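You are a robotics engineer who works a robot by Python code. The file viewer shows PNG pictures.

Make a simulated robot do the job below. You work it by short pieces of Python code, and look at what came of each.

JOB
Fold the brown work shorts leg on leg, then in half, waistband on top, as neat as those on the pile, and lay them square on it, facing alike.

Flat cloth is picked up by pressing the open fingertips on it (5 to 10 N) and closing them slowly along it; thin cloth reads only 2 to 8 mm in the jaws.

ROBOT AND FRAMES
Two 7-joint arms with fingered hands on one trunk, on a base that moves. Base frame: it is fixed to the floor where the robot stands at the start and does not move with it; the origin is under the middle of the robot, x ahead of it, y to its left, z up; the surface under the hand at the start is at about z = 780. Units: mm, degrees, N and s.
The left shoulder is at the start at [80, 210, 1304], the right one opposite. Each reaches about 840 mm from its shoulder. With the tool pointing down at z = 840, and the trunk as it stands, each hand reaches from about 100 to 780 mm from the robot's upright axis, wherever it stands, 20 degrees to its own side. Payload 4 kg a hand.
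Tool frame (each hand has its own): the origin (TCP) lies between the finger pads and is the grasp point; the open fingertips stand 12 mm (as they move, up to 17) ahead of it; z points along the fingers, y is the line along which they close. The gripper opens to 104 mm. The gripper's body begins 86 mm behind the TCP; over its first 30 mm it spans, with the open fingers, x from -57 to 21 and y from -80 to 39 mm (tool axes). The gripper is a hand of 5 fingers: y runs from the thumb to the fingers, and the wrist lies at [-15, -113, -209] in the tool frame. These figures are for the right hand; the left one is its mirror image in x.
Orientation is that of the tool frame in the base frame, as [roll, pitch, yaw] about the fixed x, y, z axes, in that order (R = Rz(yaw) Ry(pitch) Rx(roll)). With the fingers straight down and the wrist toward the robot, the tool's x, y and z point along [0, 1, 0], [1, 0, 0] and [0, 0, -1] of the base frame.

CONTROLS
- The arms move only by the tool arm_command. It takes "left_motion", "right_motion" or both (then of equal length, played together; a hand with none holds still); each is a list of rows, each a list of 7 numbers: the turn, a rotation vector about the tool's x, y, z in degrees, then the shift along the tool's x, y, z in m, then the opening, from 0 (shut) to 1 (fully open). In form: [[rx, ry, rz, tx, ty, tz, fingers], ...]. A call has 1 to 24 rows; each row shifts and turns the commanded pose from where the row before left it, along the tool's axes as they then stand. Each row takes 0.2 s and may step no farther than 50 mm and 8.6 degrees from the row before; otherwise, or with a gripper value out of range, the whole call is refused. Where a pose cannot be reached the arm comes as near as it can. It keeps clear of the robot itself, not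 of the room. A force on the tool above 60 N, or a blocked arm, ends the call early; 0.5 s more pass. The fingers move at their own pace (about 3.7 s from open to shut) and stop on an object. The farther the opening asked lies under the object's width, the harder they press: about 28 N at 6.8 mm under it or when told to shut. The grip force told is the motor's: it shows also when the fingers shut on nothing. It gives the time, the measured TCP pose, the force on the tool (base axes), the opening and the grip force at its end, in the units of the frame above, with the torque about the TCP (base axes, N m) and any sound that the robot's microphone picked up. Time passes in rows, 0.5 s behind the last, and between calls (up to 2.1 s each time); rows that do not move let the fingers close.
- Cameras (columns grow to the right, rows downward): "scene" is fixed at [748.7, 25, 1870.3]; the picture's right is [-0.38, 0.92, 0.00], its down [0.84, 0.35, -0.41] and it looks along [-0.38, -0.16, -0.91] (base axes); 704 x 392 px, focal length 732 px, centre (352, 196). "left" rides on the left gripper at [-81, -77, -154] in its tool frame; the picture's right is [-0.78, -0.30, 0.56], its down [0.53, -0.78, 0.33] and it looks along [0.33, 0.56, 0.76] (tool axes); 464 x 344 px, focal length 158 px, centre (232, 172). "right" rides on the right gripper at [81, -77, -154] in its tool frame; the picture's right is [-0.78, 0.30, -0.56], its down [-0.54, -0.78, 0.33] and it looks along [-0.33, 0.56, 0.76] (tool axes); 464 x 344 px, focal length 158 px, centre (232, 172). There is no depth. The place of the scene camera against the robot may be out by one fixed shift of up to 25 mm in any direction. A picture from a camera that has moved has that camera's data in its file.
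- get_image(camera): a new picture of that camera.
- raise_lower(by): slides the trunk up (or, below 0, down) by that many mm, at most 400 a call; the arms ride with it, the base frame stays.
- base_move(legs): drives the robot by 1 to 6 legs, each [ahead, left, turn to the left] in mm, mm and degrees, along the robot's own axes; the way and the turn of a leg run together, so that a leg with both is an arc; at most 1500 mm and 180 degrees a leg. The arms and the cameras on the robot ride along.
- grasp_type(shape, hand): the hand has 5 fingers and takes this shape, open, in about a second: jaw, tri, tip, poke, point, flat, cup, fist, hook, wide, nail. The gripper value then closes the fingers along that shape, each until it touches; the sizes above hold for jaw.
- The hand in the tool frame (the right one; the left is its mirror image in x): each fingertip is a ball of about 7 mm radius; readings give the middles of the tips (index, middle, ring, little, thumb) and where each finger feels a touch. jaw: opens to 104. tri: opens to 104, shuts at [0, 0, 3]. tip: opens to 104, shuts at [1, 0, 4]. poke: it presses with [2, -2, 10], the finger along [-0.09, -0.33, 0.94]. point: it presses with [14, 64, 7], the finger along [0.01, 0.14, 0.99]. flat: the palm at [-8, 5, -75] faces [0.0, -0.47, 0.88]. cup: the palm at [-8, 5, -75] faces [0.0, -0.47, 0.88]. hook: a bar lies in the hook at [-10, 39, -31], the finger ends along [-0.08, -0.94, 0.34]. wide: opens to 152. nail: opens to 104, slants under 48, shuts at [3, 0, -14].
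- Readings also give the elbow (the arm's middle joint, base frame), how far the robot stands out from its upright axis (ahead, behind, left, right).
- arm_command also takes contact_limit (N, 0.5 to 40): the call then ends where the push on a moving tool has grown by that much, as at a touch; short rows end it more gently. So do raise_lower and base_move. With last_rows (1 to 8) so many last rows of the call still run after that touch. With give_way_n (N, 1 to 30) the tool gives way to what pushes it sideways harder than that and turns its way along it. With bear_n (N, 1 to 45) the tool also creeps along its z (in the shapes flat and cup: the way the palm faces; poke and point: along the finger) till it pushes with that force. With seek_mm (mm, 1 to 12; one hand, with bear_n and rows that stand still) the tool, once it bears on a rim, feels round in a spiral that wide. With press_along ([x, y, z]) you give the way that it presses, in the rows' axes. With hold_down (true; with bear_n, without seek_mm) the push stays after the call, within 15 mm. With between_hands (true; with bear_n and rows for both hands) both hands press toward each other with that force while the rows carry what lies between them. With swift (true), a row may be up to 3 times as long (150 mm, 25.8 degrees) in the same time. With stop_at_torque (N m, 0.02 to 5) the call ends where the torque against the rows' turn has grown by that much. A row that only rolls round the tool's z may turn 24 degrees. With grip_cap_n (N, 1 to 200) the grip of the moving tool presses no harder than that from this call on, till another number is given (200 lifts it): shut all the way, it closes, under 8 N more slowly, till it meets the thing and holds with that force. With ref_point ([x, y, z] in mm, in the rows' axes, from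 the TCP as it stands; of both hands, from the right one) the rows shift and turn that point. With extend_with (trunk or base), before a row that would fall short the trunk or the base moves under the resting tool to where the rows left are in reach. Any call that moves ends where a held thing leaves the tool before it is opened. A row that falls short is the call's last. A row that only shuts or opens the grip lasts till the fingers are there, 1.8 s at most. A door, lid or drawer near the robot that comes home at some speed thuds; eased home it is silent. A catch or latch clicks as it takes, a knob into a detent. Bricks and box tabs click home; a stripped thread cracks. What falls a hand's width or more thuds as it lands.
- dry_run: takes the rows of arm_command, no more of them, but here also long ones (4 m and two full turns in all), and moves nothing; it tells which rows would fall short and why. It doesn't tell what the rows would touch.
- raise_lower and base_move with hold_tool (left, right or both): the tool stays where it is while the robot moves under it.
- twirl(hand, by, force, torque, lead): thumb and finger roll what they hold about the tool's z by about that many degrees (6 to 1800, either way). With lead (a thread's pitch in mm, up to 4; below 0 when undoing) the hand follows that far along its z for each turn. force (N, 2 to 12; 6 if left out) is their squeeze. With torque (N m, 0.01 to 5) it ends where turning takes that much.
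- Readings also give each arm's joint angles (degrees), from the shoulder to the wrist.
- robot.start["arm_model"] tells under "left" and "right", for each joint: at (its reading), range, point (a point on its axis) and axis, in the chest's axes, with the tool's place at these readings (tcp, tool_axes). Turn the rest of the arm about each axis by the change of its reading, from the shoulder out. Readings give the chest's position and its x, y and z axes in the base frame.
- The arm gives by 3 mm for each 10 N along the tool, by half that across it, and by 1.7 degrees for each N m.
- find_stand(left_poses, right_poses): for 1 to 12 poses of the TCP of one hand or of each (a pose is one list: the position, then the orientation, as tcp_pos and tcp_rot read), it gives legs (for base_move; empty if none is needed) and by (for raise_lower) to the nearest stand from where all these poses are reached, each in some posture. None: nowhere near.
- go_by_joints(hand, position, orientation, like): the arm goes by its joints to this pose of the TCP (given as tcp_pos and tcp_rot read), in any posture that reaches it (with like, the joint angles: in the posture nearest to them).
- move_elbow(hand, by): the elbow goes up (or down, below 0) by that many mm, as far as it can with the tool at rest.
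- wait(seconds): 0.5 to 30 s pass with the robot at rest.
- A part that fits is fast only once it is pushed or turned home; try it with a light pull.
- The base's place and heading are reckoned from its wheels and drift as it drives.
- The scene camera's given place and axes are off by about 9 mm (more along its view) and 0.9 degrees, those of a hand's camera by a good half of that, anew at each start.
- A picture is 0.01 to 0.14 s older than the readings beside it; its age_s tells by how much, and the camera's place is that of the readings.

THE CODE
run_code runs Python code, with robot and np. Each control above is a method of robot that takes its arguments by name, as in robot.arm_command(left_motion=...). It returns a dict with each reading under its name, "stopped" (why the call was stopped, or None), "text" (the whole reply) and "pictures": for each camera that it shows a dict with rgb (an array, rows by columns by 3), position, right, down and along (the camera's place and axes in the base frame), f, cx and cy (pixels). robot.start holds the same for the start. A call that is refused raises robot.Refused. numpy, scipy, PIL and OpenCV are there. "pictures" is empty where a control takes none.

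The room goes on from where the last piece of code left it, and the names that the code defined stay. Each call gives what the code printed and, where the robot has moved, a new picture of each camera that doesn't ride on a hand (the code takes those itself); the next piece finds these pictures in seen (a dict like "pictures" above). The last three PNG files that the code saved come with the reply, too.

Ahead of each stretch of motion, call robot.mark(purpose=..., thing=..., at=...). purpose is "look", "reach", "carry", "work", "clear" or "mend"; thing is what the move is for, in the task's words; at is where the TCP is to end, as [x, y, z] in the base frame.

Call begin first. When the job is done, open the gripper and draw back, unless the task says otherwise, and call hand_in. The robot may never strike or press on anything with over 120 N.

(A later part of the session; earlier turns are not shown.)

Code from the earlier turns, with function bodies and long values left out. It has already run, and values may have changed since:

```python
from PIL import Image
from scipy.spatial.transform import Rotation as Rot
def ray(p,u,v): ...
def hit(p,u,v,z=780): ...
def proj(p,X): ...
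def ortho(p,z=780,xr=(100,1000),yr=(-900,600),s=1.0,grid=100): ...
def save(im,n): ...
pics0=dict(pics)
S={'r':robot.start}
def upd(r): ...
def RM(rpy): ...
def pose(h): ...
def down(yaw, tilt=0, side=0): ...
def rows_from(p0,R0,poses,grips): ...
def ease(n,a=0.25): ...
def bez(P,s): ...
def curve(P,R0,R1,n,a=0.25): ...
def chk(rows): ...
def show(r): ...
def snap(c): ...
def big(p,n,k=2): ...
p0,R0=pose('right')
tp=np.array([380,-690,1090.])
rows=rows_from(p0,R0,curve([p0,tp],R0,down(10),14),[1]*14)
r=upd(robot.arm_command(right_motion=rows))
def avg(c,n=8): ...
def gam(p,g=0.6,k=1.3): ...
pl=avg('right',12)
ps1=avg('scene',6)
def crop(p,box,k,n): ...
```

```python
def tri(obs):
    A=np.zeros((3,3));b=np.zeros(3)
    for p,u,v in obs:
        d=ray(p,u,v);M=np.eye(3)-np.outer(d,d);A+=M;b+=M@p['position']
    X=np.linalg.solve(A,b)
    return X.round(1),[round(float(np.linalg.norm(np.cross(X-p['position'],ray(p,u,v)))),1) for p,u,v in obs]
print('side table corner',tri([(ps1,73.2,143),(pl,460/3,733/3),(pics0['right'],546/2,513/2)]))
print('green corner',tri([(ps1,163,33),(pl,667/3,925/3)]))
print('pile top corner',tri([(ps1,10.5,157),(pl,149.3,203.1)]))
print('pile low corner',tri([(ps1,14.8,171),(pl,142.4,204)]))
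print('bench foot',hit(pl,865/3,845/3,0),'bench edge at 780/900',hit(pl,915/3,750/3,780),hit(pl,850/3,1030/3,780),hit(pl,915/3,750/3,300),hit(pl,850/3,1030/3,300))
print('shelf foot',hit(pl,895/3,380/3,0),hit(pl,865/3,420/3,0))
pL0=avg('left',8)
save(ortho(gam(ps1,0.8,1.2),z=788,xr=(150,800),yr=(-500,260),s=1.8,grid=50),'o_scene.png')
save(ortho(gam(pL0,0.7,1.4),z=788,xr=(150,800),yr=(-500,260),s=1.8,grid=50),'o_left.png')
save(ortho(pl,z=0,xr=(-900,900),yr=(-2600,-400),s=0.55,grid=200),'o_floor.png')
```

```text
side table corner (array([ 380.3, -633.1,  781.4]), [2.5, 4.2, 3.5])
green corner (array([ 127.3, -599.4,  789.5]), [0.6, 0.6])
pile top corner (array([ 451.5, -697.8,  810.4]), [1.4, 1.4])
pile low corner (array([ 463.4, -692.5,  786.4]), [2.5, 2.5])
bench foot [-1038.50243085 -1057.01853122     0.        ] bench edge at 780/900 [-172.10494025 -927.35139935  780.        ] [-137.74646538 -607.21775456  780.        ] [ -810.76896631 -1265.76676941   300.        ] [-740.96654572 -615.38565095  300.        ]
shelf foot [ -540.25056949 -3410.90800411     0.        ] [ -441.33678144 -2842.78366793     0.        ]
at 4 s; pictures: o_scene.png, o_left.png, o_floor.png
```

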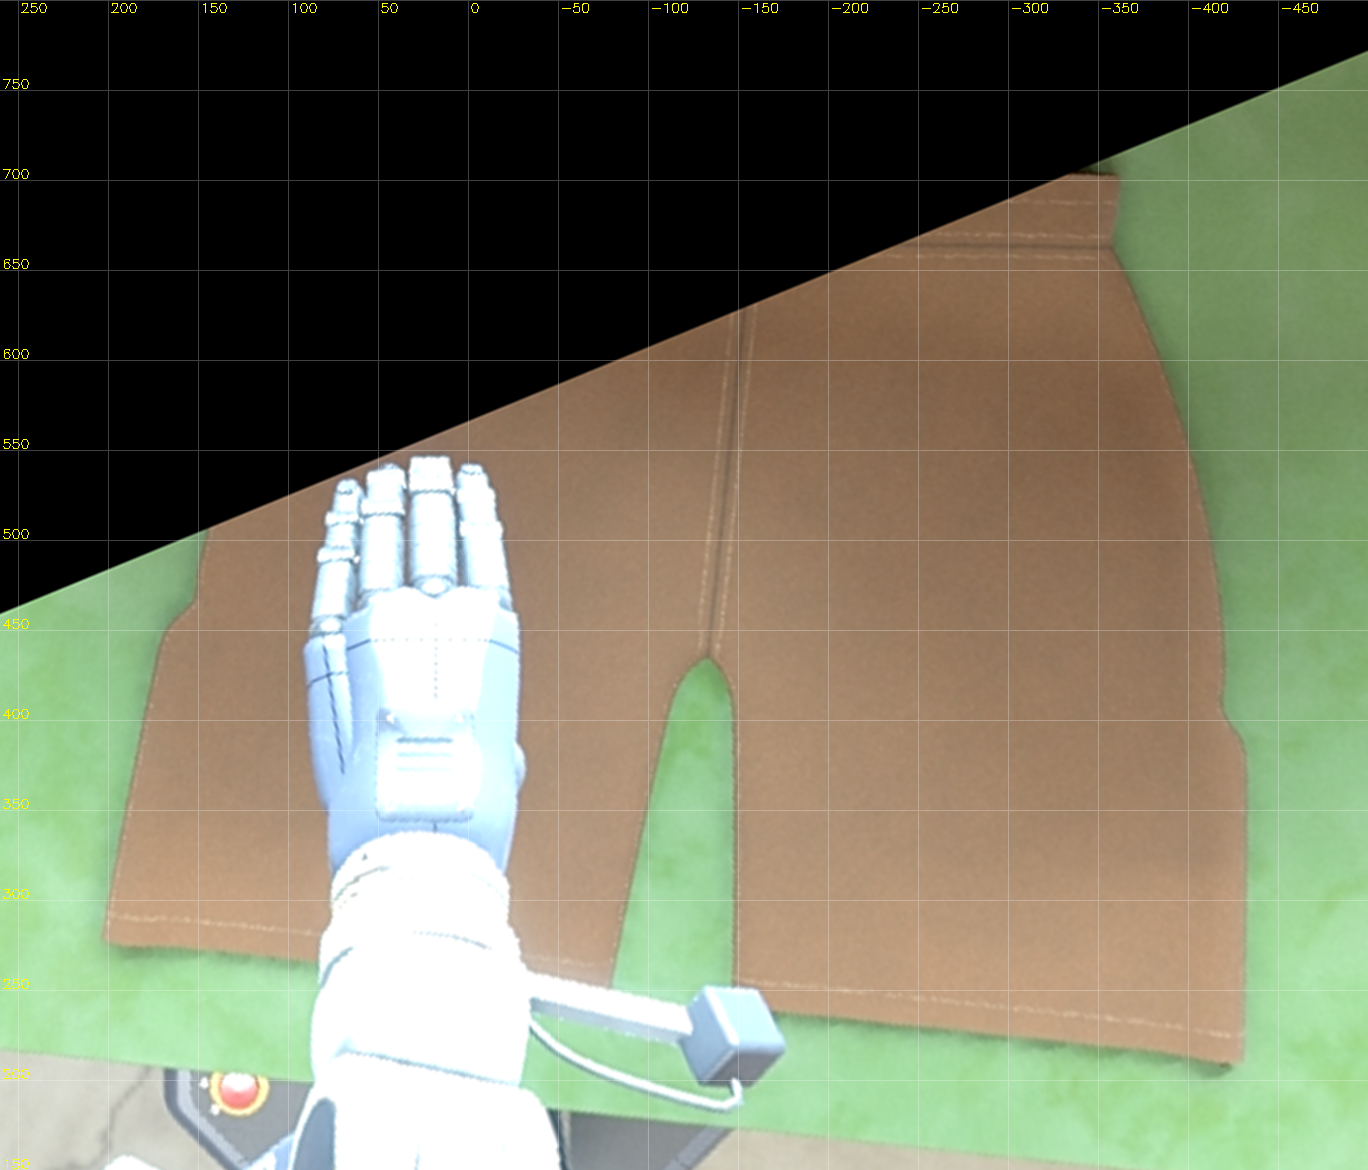

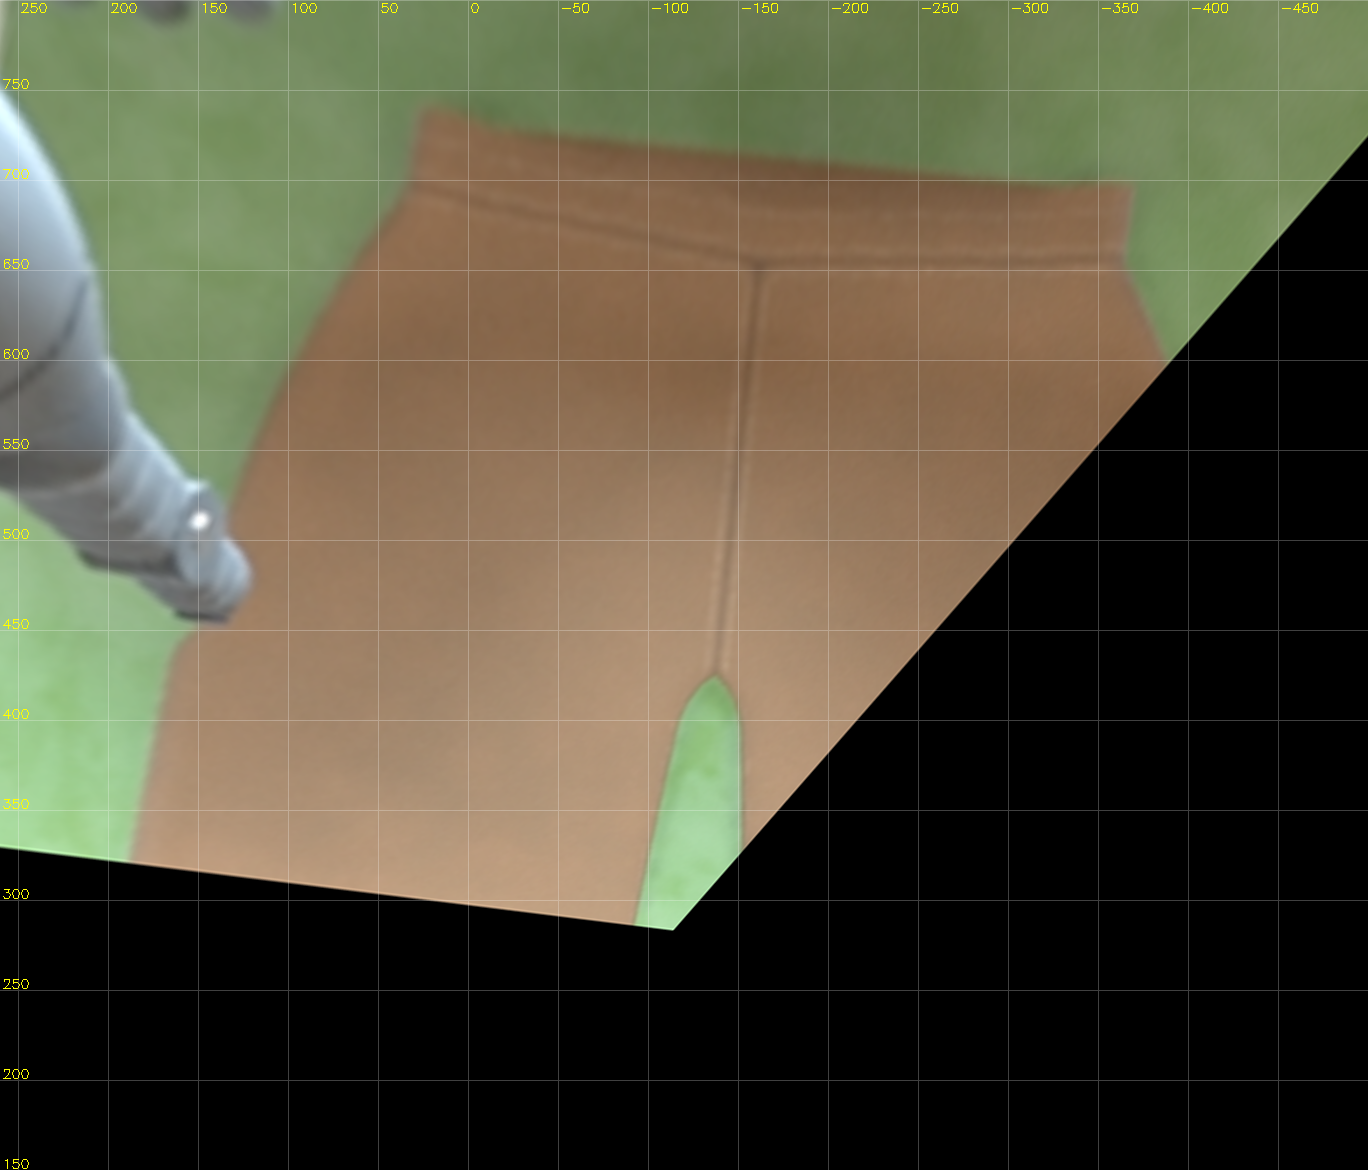

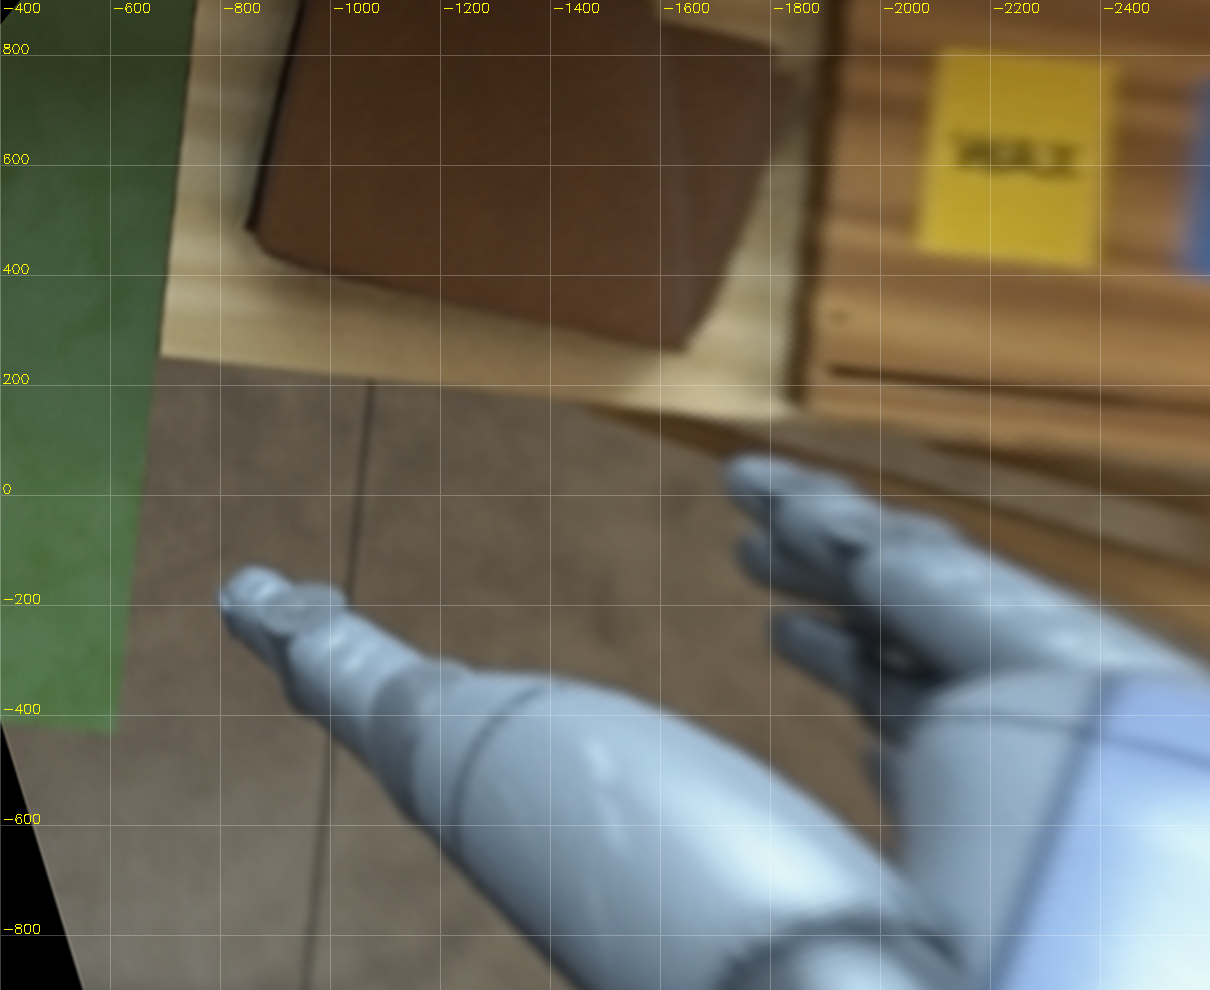

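```python
AM=robot.start['arm_model']
def fk(h,q):
    m=AM[h]; R=np.eye(3); t=np.zeros(3); pts=[];axs=[]
    for i in range(7):
        a=np.array(m['axis'][i]);a=a/np.linalg.norm(a); p=np.array(m['point'][i])
        pts.append(R@p+t); axs.append(R@a)
        th=np.radians(q[i]-m['at'][i]); K=np.array([[0,-a[2],a[1]],[a[2],0,-a[0]],[-a[1],a[0],0]])
        Ri=np.eye(3)+np.sin(th)*K+(1-np.cos(th))*K@K
        t=R@(p-Ri@p)+t; R=R@Ri
    return R@np.array(m['tcp'])+t, R@np.array(m['tool_axes']).T, np.array(pts),np.array(axs)
print(fk('right',S['r']['right_joint angles'])[0]+S['r']['chest position'], fk('right',S['r']['right_joint angles'])[2][3]+S['r']['chest position'])
for px in [(477,0),(445,160),(585,0),(535,118),(500,0),(560,0)]:
    print(px,hit(ps1,*px,780).round(),hit(ps1,*px,1100).round(),hit(ps1,*px,300).round())
TH=np.radians(-6.1); C=np.array([431,-134.]); U=np.array([np.cos(TH),np.sin(TH)]); V=np.array([-U[1],U[0]])
def G(u,v,z): return np.r_[C+u*U+v*V,z]
def P6(p,R): return [*map(float,p),*map(float,R.as_euler('xyz',degrees=True))]
# option 1: left at waist, right at hem
for tl in [0,25]:
  Ls=[P6(G(270,180,792),down(-6,0,tl)),P6(G(270,0,960),down(-6,0,tl)),P6(G(270,-180,800),down(-6,0,tl))]
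  Rs=[P6(G(-160,295,792),down(174)),P6(G(-160,0,1060),down(174)),P6(G(-160,-295,800),down(174))]
  print(down(-6,0,tl).apply([0,0,1]).round(2))
  print(robot.find_stand(left_poses=Ls,right_poses=Rs)['text'])
crop(pics0['right'],(0,220,160,344),7,'c1.png')
crop(gam(ps1,0.6,1.1),(370,0,620,240),5,'c2.png')
```

```text
[ 377.5628751  -688.14862665 1093.75079794] [ 116.45767617 -461.83246472 1141.58217679]
(477, 0) [-166. -100.  780.] [ 102.  -63. 1100.] [-569. -155.  300.]
(445, 160) [172. -44. 780.] [ 341.  -24. 1100.] [-81. -74. 300.]
(585, 0) [-243.   86.  780.] [  48.   68. 1100.] [-679.  113.  300.]
(535, 118) [ 37.  72. 780.] [ 246.   58. 1100.] [-277.   93.  300.]
(500, 0) [-183.  -60.  780.] [  91.  -35. 1100.] [-593.  -98.  300.]
(560, 0) [-225.   43.  780.] [  61.   38. 1100.] [-654.   51.  300.]
[-0. -0. -1.]
legs: [[150.0, -75.0, 0.0], [0.0, 0.0, -30.0]]
by: -100.0
[ 0.42 -0.04 -0.91]
legs: [[150.0, -75.0, 0.0], [0.0, 0.0, -30.0]]
by: -100.0
at 4 s; pictures: scene, c1.png, c2.png
```

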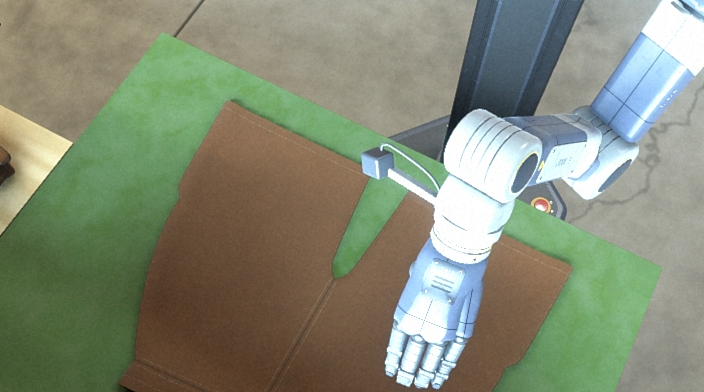

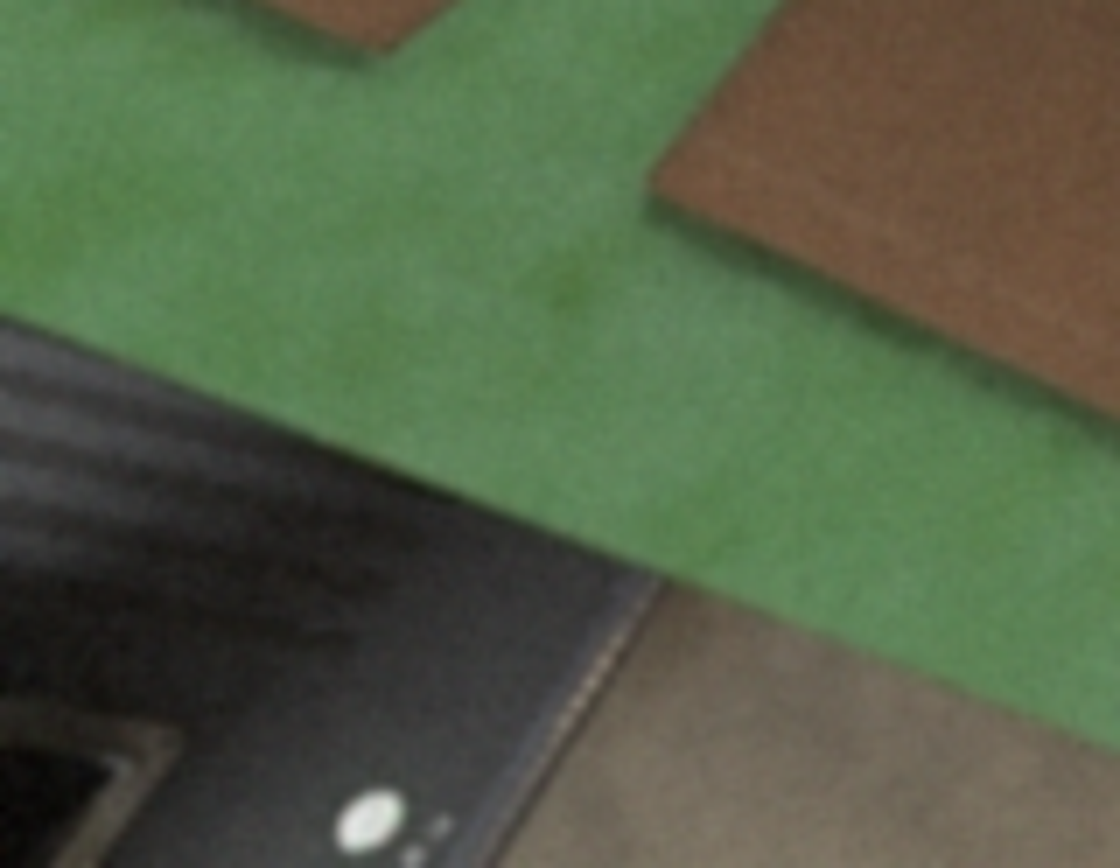

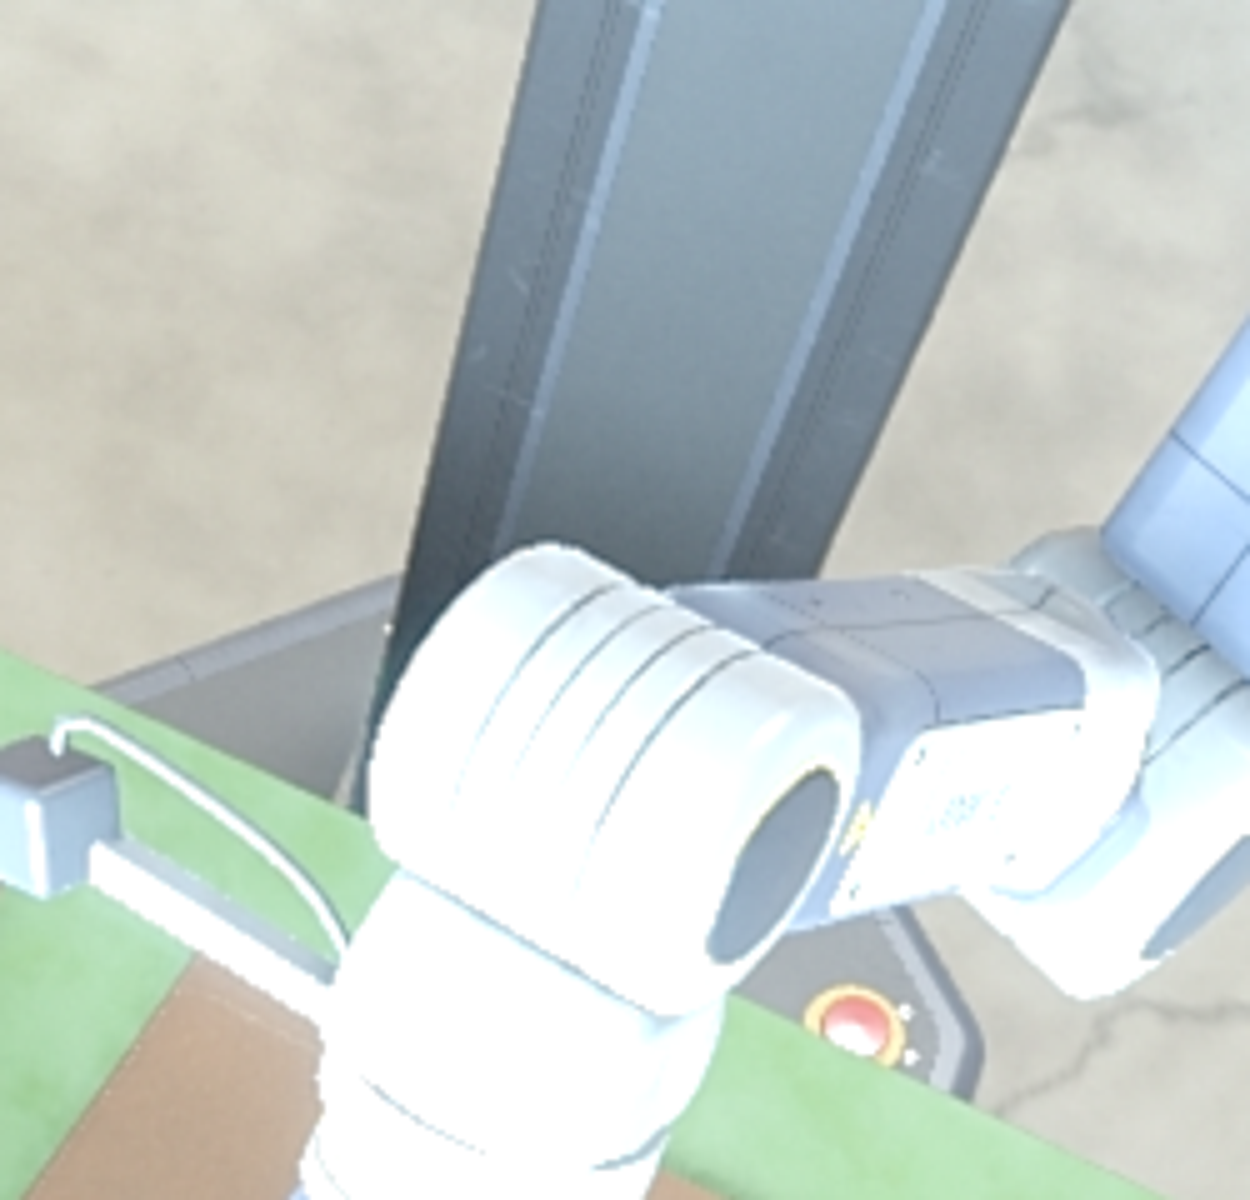

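```python
for z in [200,300,400]: print(z,hit(pics0['right'],25.7,325.7,z).round(),hit(pics0['right'],93,303,z).round(),hit(ps1,370+850/5,1025/5,z).round(),hit(ps1,370+980/5,1050/5,z).round())
def ik(h,p,R,q0,it=60):
    rg=np.array(AM[h]['range']); q=np.array(q0,float); mid=rg.mean(1); half=(rg[:,1]-rg[:,0])/2
    for _ in range(it):
        t,Rm,pts,ax=fk(h,q)
        e=np.r_[(p-t)/300,Rot.from_matrix(R@Rm.T).as_rotvec()]
        J=np.vstack([np.cross(ax,t-pts).T/300,ax.T])
        Ji=J.T@np.linalg.inv(J@J.T+0.002*np.eye(6))
        n=np.linalg.norm(e)
        dq=Ji@(e*min(1,0.4/max(n,1e-9)))
        g=-0.08*((q-mid)/half)**5
        dq+=(np.eye(7)-np.linalg.pinv(J)@J)@g
        q=np.clip(q+np.degrees(dq),rg[:,0]+2,rg[:,1]-2)
        if n<2e-3 and _>3: break
    t,Rm,pts,ax=fk(h,q)
    return q,np.linalg.norm(p-t)+3*np.degrees(np.linalg.norm(Rot.from_matrix(R@Rm.T).as_rotvec())),pts,t
def tochest(p,R,st):
    x,y,hd,zc=st; Rz=Rot.from_euler('z',hd,degrees=True)
    return Rz.inv().apply(np.array(p)-[x,y,zc])-[1.7,1.7,0],(Rz.inv()*R).as_matrix()
def segd(a,b,c,d):
    s=np.linspace(0,1,9)[:,None]; A=a+(b-a)*s;B=c+(d-c)*s
    return np.linalg.norm(A[:,None]-B[None],axis=2).min()
def simpath(st,Lp,Rp,qL=None,qR=None,verbose=False):
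    qL=AM['left']['at'] if qL is None else qL; qR=AM['right']['at'] if qR is None else qR
    worst=0;clr=1e9;mel=1e9;ext=0;body=1e9
    for (pl_,Rl),(pr_,Rr) in zip(Lp,Rp):
        qL,eL,aL,tL=ik('left',*tochest(pl_,Rl,st),qL); qR,eR,aR,tR=ik('right',*tochest(pr_,Rr,st),qR)
        ch=lambda a,t:[a[1],a[3],a[5],t]
        A=ch(aL,tL);B=ch(aR,tR)
        c=min(segd(A[i],A[i+1],B[j],B[j+1]) for i in range(3) for j in range(3))
        b=min(segd(X[i],X[i+1],np.array([0,0,0.]),np.array([0,0,-600.])) for X in (A,B) for i in range(3))
        worst=max(worst,eL,eR);clr=min(clr,c);mel=min(mel,aL[3][2]+st[3],aR[3][2]+st[3]);body=min(body,b)
        ext=max(ext,np.linalg.norm(aL[5]-aL[1]),np.linalg.norm(aR[5]-aR[1]))
        if verbose: print(qL.round(),round(eL),qR.round(),round(eR),'clr',round(c),'body',round(b),'elb',(aL[3]+[0,0,st[3]]).round(),(aR[3]+[0,0,st[3]]).round())
    return round(worst),round(clr),round(mel),round(ext),round(body)
def foldpath(u,r,Rs,hf=0.85):
    return [(G(u,r*c,792+r*hf*hh),R) for (c,hh),R in zip([(1,0),(0.5,0.65),(0,1),(-0.5,0.65),(-1,0.03)],Rs)]
def dn(yaw,fwd=0,lean=0):
    # fingers down, then swung forward (along U) by fwd and to the left (V) by lean
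    return Rot.from_rotvec(np.r_[U,0]*np.radians(lean))*Rot.from_rotvec(-np.r_[V,0]*np.radians(fwd))*down(yaw)
print(dn(-6,20,0).apply([0,0,1]),dn(-6,0,20).apply([0,0,1]))
import itertools,time
t0=time.time();res=[]
for fw in [0,25]:
  for yR in [174]:
    Lp=foldpath(270,180,[dn(-6,fw)]*5); Rp=foldpath(-160,295,[dn(yR)]*5)
    for y,hd,zc in itertools.product([-50,-120,-190],[-6,-20,-35],[1304,1200,1130]):
        st=(30+0.105*y,y,hd,zc); res.append((simpath(st,Lp,Rp),fw,yR,st))
res.sort(key=lambda x:x[0][0])
for x in res[:20]: print(x)
print(time.time()-t0)
```

```text
200 [-67. -88. 200.] [  31. -241.  200.] [-106.  180.  200.] [-117.  244.  200.]
300 [-34. -97. 300.] [  54. -235.  300.] [-54. 171. 300.] [-65. 230. 300.]
400 [  -2. -106.  400.] [  77. -229.  400.] [ -3. 161. 400.] [-13. 217. 400.]
[ 0.34008361 -0.03634445 -0.93969262] [ 0.03634445  0.34008361 -0.93969262]
((97, 94, 1006, 598, 21), 25, 174, (17.4, -120, -20, 1304))
((132, 51, 1042, 598, 27), 25, 174, (17.4, -120, -35, 1304))
((141, 26, 901, 590, 29), 25, 174, (10.05, -190, -20, 1200))
((161, 22, 1005, 598, 29), 0, 174, (10.05, -190, -35, 1200))
((161, 14, 942, 598, 29), 25, 174, (10.05, -190, -35, 1200))
((183, 62, 908, 598, 44), 25, 174, (10.05, -190, -6, 1200))
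((193, 66, 1009, 590, 29), 0, 174, (17.4, -120, -35, 1200))
((193, 33, 955, 561, 29), 25, 174, (17.4, -120, -35, 1200))
((198, 61, 1009, 598, 26), 25, 174, (10.05, -190, -20, 1304))
((217, 33, 909, 569, 34), 25, 174, (17.4, -120, -20, 1200))
((229, 106, 1042, 598, 27), 0, 174, (17.4, -120, -35, 1304))
((253, 63, 901, 598, 29), 0, 174, (10.05, -190, -20, 1200))
((255, 78, 1039, 593, 44), 25, 174, (24.75, -50, -35, 1304))
((257, 20, 955, 594, 29), 0, 174, (10.05, -190, -35, 1130))
((257, 11, 882, 588, 29), 25, 174, (10.05, -190, -35, 1130))
((265, 70, 900, 598, 41), 25, 174, (17.4, -120, -6, 1200))
((270, 105, 909, 598, 34), 0, 174, (17.4, -120, -20, 1200))
((272, 104, 1018, 598, 21), 25, 174, (10.05, -190, -6, 1304))
((281, 120, 1013, 598, 63), 25, 174, (24.75, -50, -20, 1304))
((284, 101, 974, 598, 27), 0, 174, (24.75, -50, -35, 1200))
4.691016912460327
at 4 s; pictures: none, as the robot has not moved
```

```python
t0=time.time();res=[]
rng=np.random.default_rng(0)
def cand(opt,par):
    x,y,hd,zc,fw,fn,l0,l1,m0,m1,yw,yn=par
    st=(x+0.105*y,y,hd,zc)
    lw=np.linspace(l0,l1,5); ln=np.linspace(m0,m1,5)
    Wp=foldpath(270,180,[dn(yw,fw,l) for l in lw]); Hp=foldpath(-160,295,[dn(yn,fn,l) for l in ln])
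    return (st,Wp,Hp) if opt==1 else (st,Hp,Wp)
def cost(o): return o[0]*3+max(0,170-o[1])+max(0,900-o[2])+max(0,o[3]-575)*2+max(0,170-o[4])
for opt in [1,2]:
  for yw in [-6,174]:
    for yn in [-6,174]:
      best=[]
      for k in range(60):
        par=(rng.uniform(-60,90),rng.uniform(-300,50),rng.uniform(-60,0) if opt==1 else rng.uniform(-10,50),rng.uniform(1150,1400),rng.choice([0,15,30]),rng.choice([0,15,-15]),0,rng.choice([0,-30,30]),0,rng.choice([0,-30,30]),yw,yn)
        o=simpath(*cand(opt,par)); best.append((cost(o),o,np.round(par).tolist()))
      best.sort(key=lambda x:x[0]); print(opt,yw,yn); [print('  ',b) for b in best[:3]]
print(time.time()-t0)
```

```text
1 -6 -6
   (757, (162, 89, 1003, 598, 26), [60.0, 23.0, -44.0, 1285.0, 15.0, 15.0, 0.0, 0.0, 0.0, 30.0, -6.0, -6.0])
   (939, (213, 45, 967, 598, 41), [6.0, 34.0, -30.0, 1256.0, 30.0, 15.0, 0.0, -30.0, 0.0, 30.0, -6.0, -6.0])
   (1103, (255, 24, 942, 598, 24), [54.0, -121.0, -4.0, 1167.0, 15.0, -15.0, 0.0, -30.0, 0.0, 0.0, -6.0, -6.0])
1 -6 174
   (275, (0, 75, 1028, 587, 14), [79.0, -154.0, -37.0, 1303.0, 15.0, 15.0, 0.0, 30.0, 0.0, -30.0, -6.0, 174.0])
   (564, (81, 10, 950, 572, 9), [-43.0, -66.0, -60.0, 1196.0, 30.0, 15.0, 0.0, -30.0, 0.0, -30.0, -6.0, 174.0])
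   (626, (96, 30, 947, 598, 18), [27.0, -233.0, -1.0, 1177.0, 30.0, 15.0, 0.0, -30.0, 0.0, -30.0, -6.0, 174.0])
1 174 -6
   (910, (190, 54, 866, 598, 26), [65.0, -33.0, -45.0, 1156.0, 30.0, 15.0, 0.0, 0.0, 0.0, -30.0, 174.0, -6.0])
   (1264, (317, 42, 985, 598, 31), [81.0, -107.0, -5.0, 1234.0, 15.0, -15.0, 0.0, -30.0, 0.0, 30.0, 174.0, -6.0])
   (1311, (323, 19, 927, 598, 25), [55.0, -186.0, -9.0, 1150.0, 0.0, 15.0, 0.0, -30.0, 0.0, 0.0, 174.0, -6.0])
1 174 174
   (382, (25, 11, 934, 560, 22), [63.0, -214.0, -8.0, 1194.0, 30.0, 15.0, 0.0, -30.0, 0.0, 0.0, 174.0, 174.0])
   (495, (53, 16, 980, 592, 22), [39.0, -87.0, -58.0, 1275.0, 30.0, 0.0, 0.0, -30.0, 0.0, -30.0, 174.0, 174.0])
   (530, (84, 70, 934, 598, 38), [58.0, -197.0, -57.0, 1209.0, 0.0, 15.0, 0.0, -30.0, 0.0, 30.0, 174.0, 174.0])
2 -6 -6
   (1271, (358, 27, 892, 598, 188), [76.0, -297.0, 49.0, 1187.0, 30.0, 0.0, 0.0, 30.0, 0.0, 30.0, -6.0, -6.0])
   (1313, (386, 93, 975, 598, 138), [20.0, -136.0, 35.0, 1264.0, 15.0, 15.0, 0.0, -30.0, 0.0, 0.0, -6.0, -6.0])
   (1350, (384, 31, 908, 515, 111), [66.0, -130.0, 40.0, 1191.0, 30.0, 0.0, 0.0, -30.0, 0.0, 0.0, -6.0, -6.0])
2 -6 174
   (1529, (396, 16, 1121, 598, 29), [89.0, -108.0, -4.0, 1363.0, 30.0, 15.0, 0.0, 30.0, 0.0, -30.0, -6.0, 174.0])
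   (1550, (388, 21, 862, 598, 17), [46.0, -110.0, 33.0, 1161.0, 15.0, 0.0, 0.0, -30.0, 0.0, 0.0, -6.0, 174.0])
   (1569, (419, 39, 1116, 598, 35), [79.0, -49.0, -5.0, 1385.0, 30.0, 15.0, 0.0, 30.0, 0.0, -30.0, -6.0, 174.0])
2 174 -6
   (0, (0, 241, 1014, 573, 203), [41.0, -219.0, 32.0, 1267.0, 30.0, 0.0, 0.0, -30.0, 0.0, 0.0, 174.0, -6.0])
   (24, (0, 207, 931, 529, 146), [31.0, -199.0, 49.0, 1211.0, 15.0, 15.0, 0.0, -30.0, 0.0, -30.0, 174.0, -6.0])
   (32, (0, 188, 1061, 581, 150), [55.0, -173.0, 37.0, 1303.0, 30.0, -15.0, 0.0, 0.0, 0.0, 0.0, 174.0, -6.0])
2 174 174
   (560, (97, 87, 886, 580, 8), [63.0, -258.0, 30.0, 1179.0, 15.0, -15.0, 0.0, -30.0, 0.0, -30.0, 174.0, 174.0])
   (601, (106, 45, 964, 562, 12), [55.0, -181.0, 46.0, 1262.0, 15.0, 0.0, 0.0, 0.0, 0.0, -30.0, 174.0, 174.0])
   (770, (137, 45, 854, 598, 28), [29.0, -158.0, 8.0, 1154.0, 15.0, -15.0, 0.0, 0.0, 0.0, -30.0, 174.0, 174.0])
42.15048408508301
at 4 s; pictures: none, as the robot has not moved
```

```python
res=[]
for fw in [10,20]:
  for x in [20,50]:
    for y,hd,zc in itertools.product([-130,-180,-230],[25,35,45],[1304,1240]):
        par=(x,y,hd,zc,fw,0,0,10,0,10,174,-6)
        o=simpath(*cand(2,par)); res.append((cost(o),o,par))
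res.sort(key=lambda x:x[0])
for b in res[:25]: print(b)
```

```text
(24, (0, 146, 993, 569, 203), (50, -230, 35, 1240, 20, 0, 0, 10, 0, 10, 174, -6))
(25, (0, 155, 1030, 575, 160), (50, -180, 35, 1304, 20, 0, 0, 10, 0, 10, 174, -6))
(35, (0, 135, 963, 575, 202), (50, -180, 25, 1240, 20, 0, 0, 10, 0, 10, 174, -6))
(49, (0, 162, 1055, 589, 157), (50, -230, 45, 1304, 20, 0, 0, 10, 0, 10, 174, -6))
(52, (0, 167, 1055, 593, 157), (50, -230, 45, 1304, 10, 0, 0, 10, 0, 10, 174, -6))
(52, (0, 118, 1014, 563, 182), (50, -230, 45, 1240, 10, 0, 0, 10, 0, 10, 174, -6))
(54, (0, 152, 1011, 593, 202), (20, -230, 35, 1240, 20, 0, 0, 10, 0, 10, 174, -6))
(56, (0, 114, 973, 568, 183), (50, -180, 35, 1240, 10, 0, 0, 10, 0, 10, 174, -6))
(58, (0, 148, 993, 593, 203), (50, -230, 35, 1240, 10, 0, 0, 10, 0, 10, 174, -6))
(59, (0, 111, 987, 568, 178), (20, -180, 35, 1240, 20, 0, 0, 10, 0, 10, 174, -6))
(59, (0, 145, 1011, 583, 152), (50, -130, 25, 1304, 20, 0, 0, 10, 0, 10, 174, -6))
(62, (0, 112, 951, 577, 175), (50, -130, 25, 1240, 10, 0, 0, 10, 0, 10, 174, -6))
(62, (0, 164, 1030, 598, 160), (50, -180, 35, 1304, 10, 0, 0, 10, 0, 10, 174, -6))
(65, (0, 105, 973, 544, 183), (50, -180, 35, 1240, 20, 0, 0, 10, 0, 10, 174, -6))
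(65, (0, 105, 997, 559, 182), (50, -230, 45, 1240, 20, 0, 0, 10, 0, 10, 174, -6))
(67, (0, 144, 1040, 572, 129), (50, -180, 45, 1304, 10, 0, 0, 10, 0, 10, 174, -6))
(68, (0, 114, 1014, 581, 182), (20, -230, 45, 1240, 20, 0, 0, 10, 0, 10, 174, -6))
(69, (0, 101, 951, 552, 175), (50, -130, 25, 1240, 20, 0, 0, 10, 0, 10, 174, -6))
(71, (0, 103, 955, 577, 171), (20, -130, 25, 1240, 20, 0, 0, 10, 0, 10, 174, -6))
(74, (0, 122, 1032, 588, 182), (20, -230, 45, 1240, 10, 0, 0, 10, 0, 10, 174, -6))
(81, (1, 156, 1036, 598, 152), (20, -180, 35, 1304, 20, 0, 0, 10, 0, 10, 174, -6))
(86, (0, 96, 997, 541, 158), (50, -180, 45, 1240, 10, 0, 0, 10, 0, 10, 174, -6))
(87, (0, 119, 987, 593, 178), (20, -180, 35, 1240, 10, 0, 0, 10, 0, 10, 174, -6))
(90, (0, 121, 1040, 563, 129), (50, -180, 45, 1304, 20, 0, 0, 10, 0, 10, 174, -6))
(91, (0, 101, 1017, 566, 148), (20, -180, 45, 1240, 10, 0, 0, 10, 0, 10, 174, -6))
at 4 s; pictures: none, as the robot has not moved
```

```python
def virt(p,R,st):
    # pose in the world for stand st -> the same pose relative to the robot as it stands now
    bx,by,bh=S['r']['robot x, y, heading']; x,y,hd,zc=st
    Q=Rot.from_euler('z',bh-hd,degrees=True)
    return Q.apply(np.array(p)-[x,y,0])+[bx,by,S['r']['chest position'][2]-zc],Q*R
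def dry(Lp,Rp,st=None):
    if st is not None: Lp=[virt(p,R,st) for p,R in Lp]; Rp=[virt(p,R,st) for p,R in Rp]
    kw={}
    if Lp: kw['left_motion']=rows_from(*pose('left'),Lp,[0.5]*len(Lp))
    if Rp: kw['right_motion']=rows_from(*pose('right'),Rp,[0.5]*len(Rp))
    return robot.dry_run(**kw)['text']
for st,fw in [((31,-185,35,1304),20),((31,-200,35,1270),15),((40,-200,35,1304),15)]:
    ln=np.linspace(0,10,5)
    Wp=foldpath(270,180,[dn(174,fw,l) for l in ln]); Hp=foldpath(-160,295,[dn(-6,0,l) for l in ln])
    Wp=[(G(270,180,860),Wp[0][1])]+Wp; Hp=[(G(-160,295,860),Hp[0][1])]+Hp
    print(st,fw); print(dry(Hp,Wp,st)); simpath(st,Hp,Wp,verbose=True)
```

```text
(31, -185, 35, 1304) 20
every row is in reach
left fingertips at the last pose, as now bent (base frame): [[1.0, -346.0, 787.0], [14.0, -358.0, 785.0], [26.0, -370.0, 789.0], [37.0, -380.0, 809.0], [81.0, -263.0, 808.0]]
right fingertips at the last pose, as now bent (base frame): [[478.0, -456.0, 802.0], [491.0, -467.0, 807.0], [500.0, -477.0, 816.0], [502.0, -487.0, 839.0], [406.0, -547.0, 784.0]]
[   9.   32.  -15.   61.   39. -113. -120.] 0 [ 31.  54. -70.  43.  67. -37. -55.] 0 clr 420 body 223 elb [ 216.  239. 1039.] [ 273. -348. 1123.]
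[   9.   32.  -18.   48.   39. -101. -126.] 0 [ 21.  51. -63.  25.  80. -29. -74.] 0 clr 420 body 223 elb [ 217.  240. 1040.] [ 283. -309. 1109.]
[  14.   27.  -44.   94.   58. -113.  -81.] 0 [ 54.  55. -83.  63.  73. -39. -56.] 0 clr 420 body 223 elb [ 196.  254. 1031.] [ 204. -418. 1129.]
[  -8.   39.  -48.  106.   65. -107.  -44.] 0 [ 73.  55. -82.  76.  79. -48. -64.] 0 clr 289 body 223 elb [ 258.  199. 1064.] [ 130. -450. 1132.]
[-30.  39. -59.  90.  51. -85. -34.] 0 [ 86.  48. -82.  70.  89. -52. -88.] 0 clr 190 body 222 elb [ 241.  135. 1063.] [  74. -431. 1102.]
[-67.  46. -57.  41.  55. -52. -37.] 0 [  86.   43.  -74.   44.  102.  -58. -121.] 0 clr 152 body 163 elb [ 174.   26. 1088.] [  73. -409. 1080.]
(31, -200, 35, 1270) 15
every row is in reach
left fingertips at the last pose, as now bent (base frame): [[10.0, -334.0, 821.0], [22.0, -346.0, 819.0], [34.0, -358.0, 823.0], [45.0, -368.0, 843.0], [90.0, -251.0, 842.0]]
right fingertips at the last pose, as now bent (base frame): [[486.0, -443.0, 836.0], [499.0, -454.0, 840.0], [510.0, -465.0, 848.0], [513.0, -476.0, 870.0], [415.0, -534.0, 818.0]]
[  21.   37.  -35.   64.   54. -113. -113.] 0 [ 28.  58. -65.  41.  70. -44. -54.] 0 clr 420 body 223 elb [ 231.  283. 1022.] [ 290. -342. 1104.]
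[  21.   36.  -39.   52.   54. -103. -120.] 0 [ 20.  55. -60.  25.  78. -37. -69.] 0 clr 420 body 223 elb [ 228.  282. 1020.] [ 297. -309. 1090.]
[  20.   35.  -51.   96.   68. -113.  -75.] 0 [ 50.  55. -72.  62.  72. -50. -54.] 0 clr 420 body 223 elb [ 226.  282. 1018.] [ 220. -407. 1095.]
[  -3.   49.  -53.  107.   75. -105.  -38.] 0 [ 67.  55. -71.  75.  77. -60. -60.] 0 clr 289 body 223 elb [ 296.  216. 1064.] [ 155. -440. 1094.]
[-25.  46. -65.  95.  59. -85. -29.] 0 [ 80.  48. -71.  71.  83. -62. -80.] 0 clr 183 body 223 elb [ 276.  139. 1056.] [  96. -426. 1063.]
[-59.  47. -65.  52.  56. -57. -30.] 0 [  84.   43.  -66.   50.   92.  -65. -109.] 0 clr 138 body 182 elb [ 203.   37. 1060.] [  81. -408. 1045.]
(40, -200, 35, 1304) 15
every row is in reach
left fingertips at the last pose, as now bent (base frame): [[3.0, -329.0, 787.0], [15.0, -341.0, 785.0], [27.0, -353.0, 789.0], [38.0, -363.0, 809.0], [82.0, -246.0, 808.0]]
right fingertips at the last pose, as now bent (base frame): [[479.0, -438.0, 802.0], [492.0, -449.0, 806.0], [503.0, -460.0, 814.0], [506.0, -471.0, 836.0], [407.0, -529.0, 784.0]]
[  14.   32.  -21.   61.   42. -113. -121.] 0 [ 27.  55. -66.  38.  72. -40. -57.] 0 clr 420 body 223 elb [ 217.  254. 1041.] [ 286. -334. 1127.]
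[  14.   33.  -24.   48.   42. -101. -127.] 0 [ 16.  53. -58.  18.  84. -33. -78.] 0 clr 420 body 223 elb [ 219.  254. 1042.] [ 298. -291. 1118.]
[  21.   28.  -49.   95.   60. -113.  -82.] 0 [ 51.  55. -80.  60.  77. -43. -56.] 0 clr 420 body 223 elb [ 195.  271. 1034.] [ 217. -411. 1131.]
[  -2.   40.  -53.  108.   67. -106.  -43.] 0 [ 70.  56. -80.  74.  81. -52. -61.] 0 clr 300 body 223 elb [ 262.  219. 1067.] [ 144. -446. 1132.]
[-25.  38. -63.  94.  52. -85. -33.] 0 [ 83.  48. -79.  69.  88. -56. -84.] 0 clr 199 body 223 elb [ 247.  152. 1063.] [  87. -431. 1102.]
[-62.  44. -61.  48.  54. -53. -34.] 0 [  84.   43.  -73.   44.   99.  -61. -115.] 0 clr 164 body 169 elb [ 187.   41. 1081.] [  81. -410. 1081.]
at 4 s; pictures: scene
```

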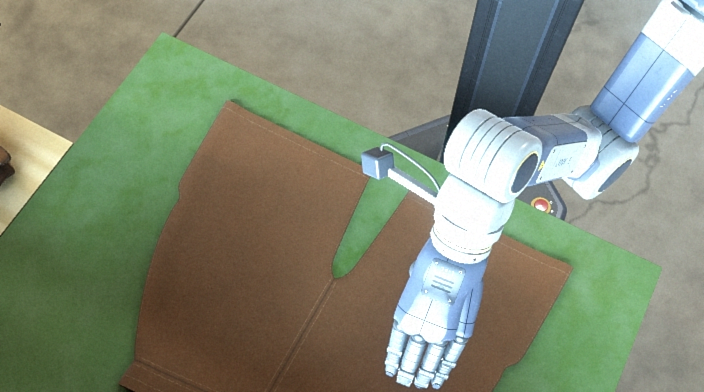

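```python
def leg_to(x,y,hd):
    bx,by,bh=S['r']['robot x, y, heading']; th=np.radians(hd-bh)
    d=Rot.from_euler('z',-bh,degrees=True).apply([x-bx,y-by,0])[:2]
    if abs(th)>1e-4:
        M=np.array([[np.sin(th),-(1-np.cos(th))],[1-np.cos(th),np.sin(th)]])/th; d=np.linalg.solve(M,d)
    return [float(d[0]),float(d[1]),float(hd-bh)]
lg=leg_to(45,-190,35); print(lg)
robot.mark(purpose="reach",thing="left edge of the brown work shorts",at=[460,122,1064])
r=upd(robot.base_move(legs=[lg])); show(r); print(r['stands out'])
pL1=avg('left',6); pR1=avg('right',6); ps2=avg('scene',4)
save(ortho(gam(pL1,0.7,1.4),z=788,xr=(150,900),yr=(-700,350),s=1.2,grid=50),'o_left.png')
big(gam(pR1,0.8,1.2),'right.png',2)
```

```text
[-14.528799701915103, -194.81235596085173, 34.9]
stopped None clock 6.3
left tcp_pos=[459.7, 129.7, 1063.6] tcp_rot=[-179.9, -0.1, 124.8] force=[0.3, 0.0, -0.5] width=103.6 gripper_force=0.1 joint angles=[-24.9, 37.5, -4.9, 96.2, -14.6, -100.3, 22.8] elbow=[152.0, 67.0, 1053.0]
right tcp_pos=[744.1, -529.7, 1091.9] tcp_rot=[179.9, 0.1, 44.7] force=[0.5, -0.8, 0.2] width=103.6 gripper_force=0.0 joint angles=[78.8, 60.1, -42.4, 75.5, 14.7, -93.1, 41.8] elbow=[399.0, -493.0, 1141.0]
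base [42.3, -182.9, 34.6] chest [44.5, -180.0, 1303.3]
[600.0, 270.0, 300.0, 760.0]
at 6 s; pictures: scene, o_left.png, right.png
```

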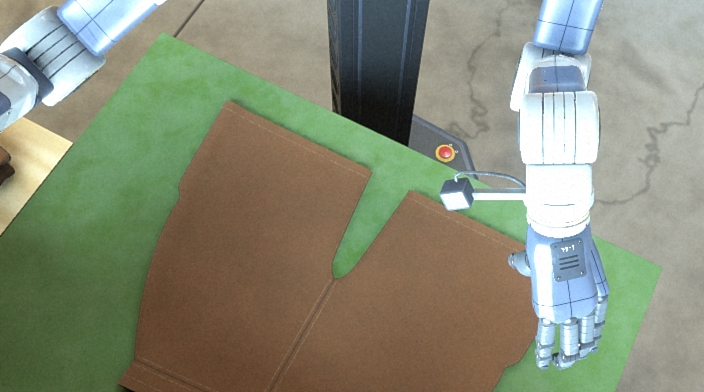

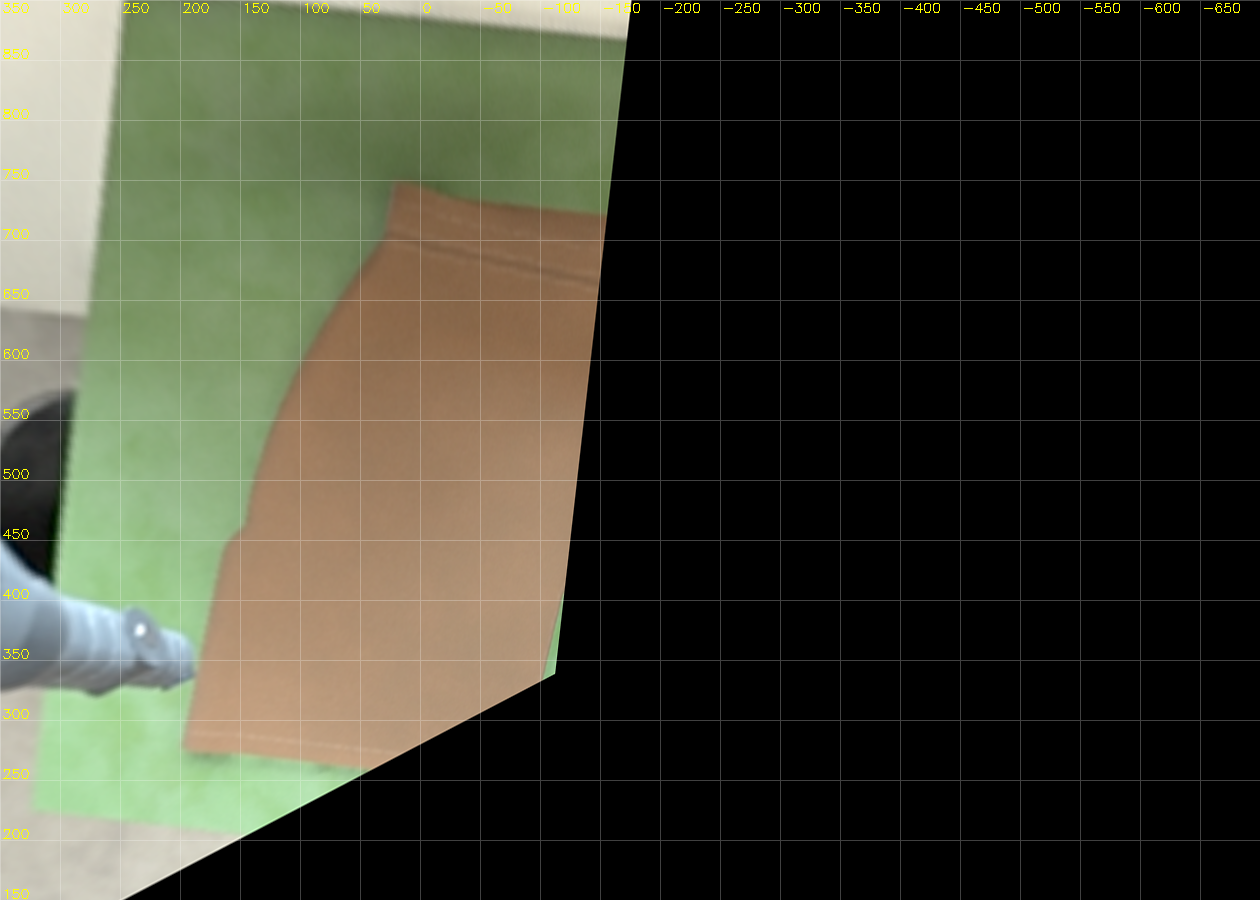

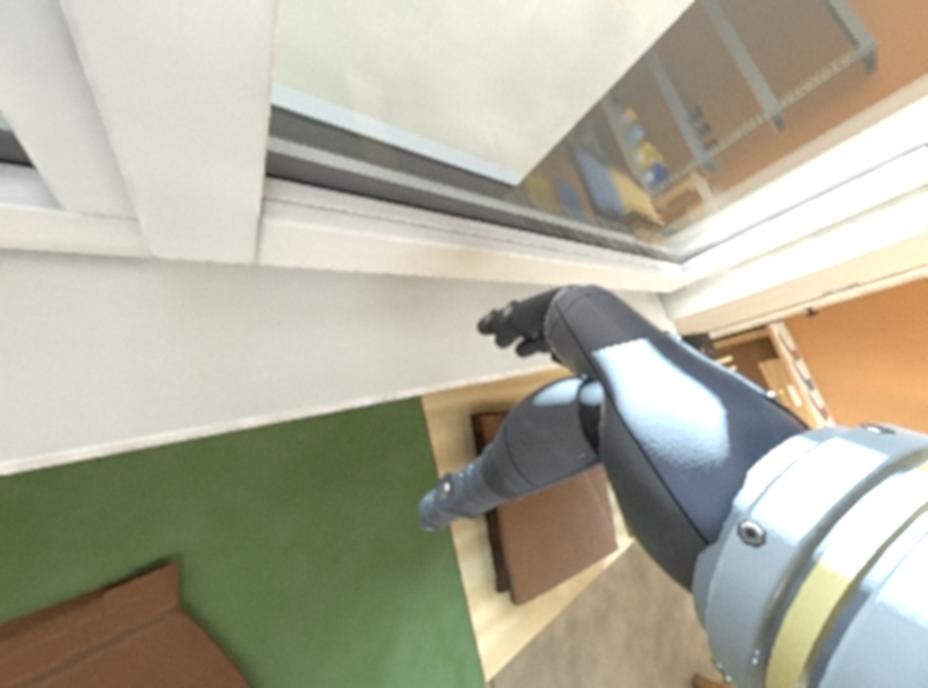

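```python
def plane(p,a,b):
    n=np.cross(ray(p,*a),ray(p,*b)); n/=np.linalg.norm(n); return n,n@p['position']
n1,d1=plane(pR1,(0,232),(275,184.5)); n2,d2=plane(pl,(0,52),(224,30))
for y in [100,-200,-500,-900]:
    print('sill',y,np.linalg.solve(np.array([n1,n2,[0,1,0]]),[d1,d2,y]).round())
print(pR1['position'])
crop(gam(pR1,0.8,1.2),(200,170,330,344),7,'c1.png')
save(ortho(gam(pR1,0.8,1.2),z=788,xr=(330,900),yr=(-1100,-150),s=1.4,grid=50),'o_right.png')
```

```text
sill 100 [862. 100. 901.]
sill -200 [ 823. -200.  913.]
sill -500 [ 783. -500.  925.]
sill -900 [ 731. -900.  941.]
[ 748.7 -417.9 1246.3]
at 6 s; pictures: c1.png, o_right.png
```

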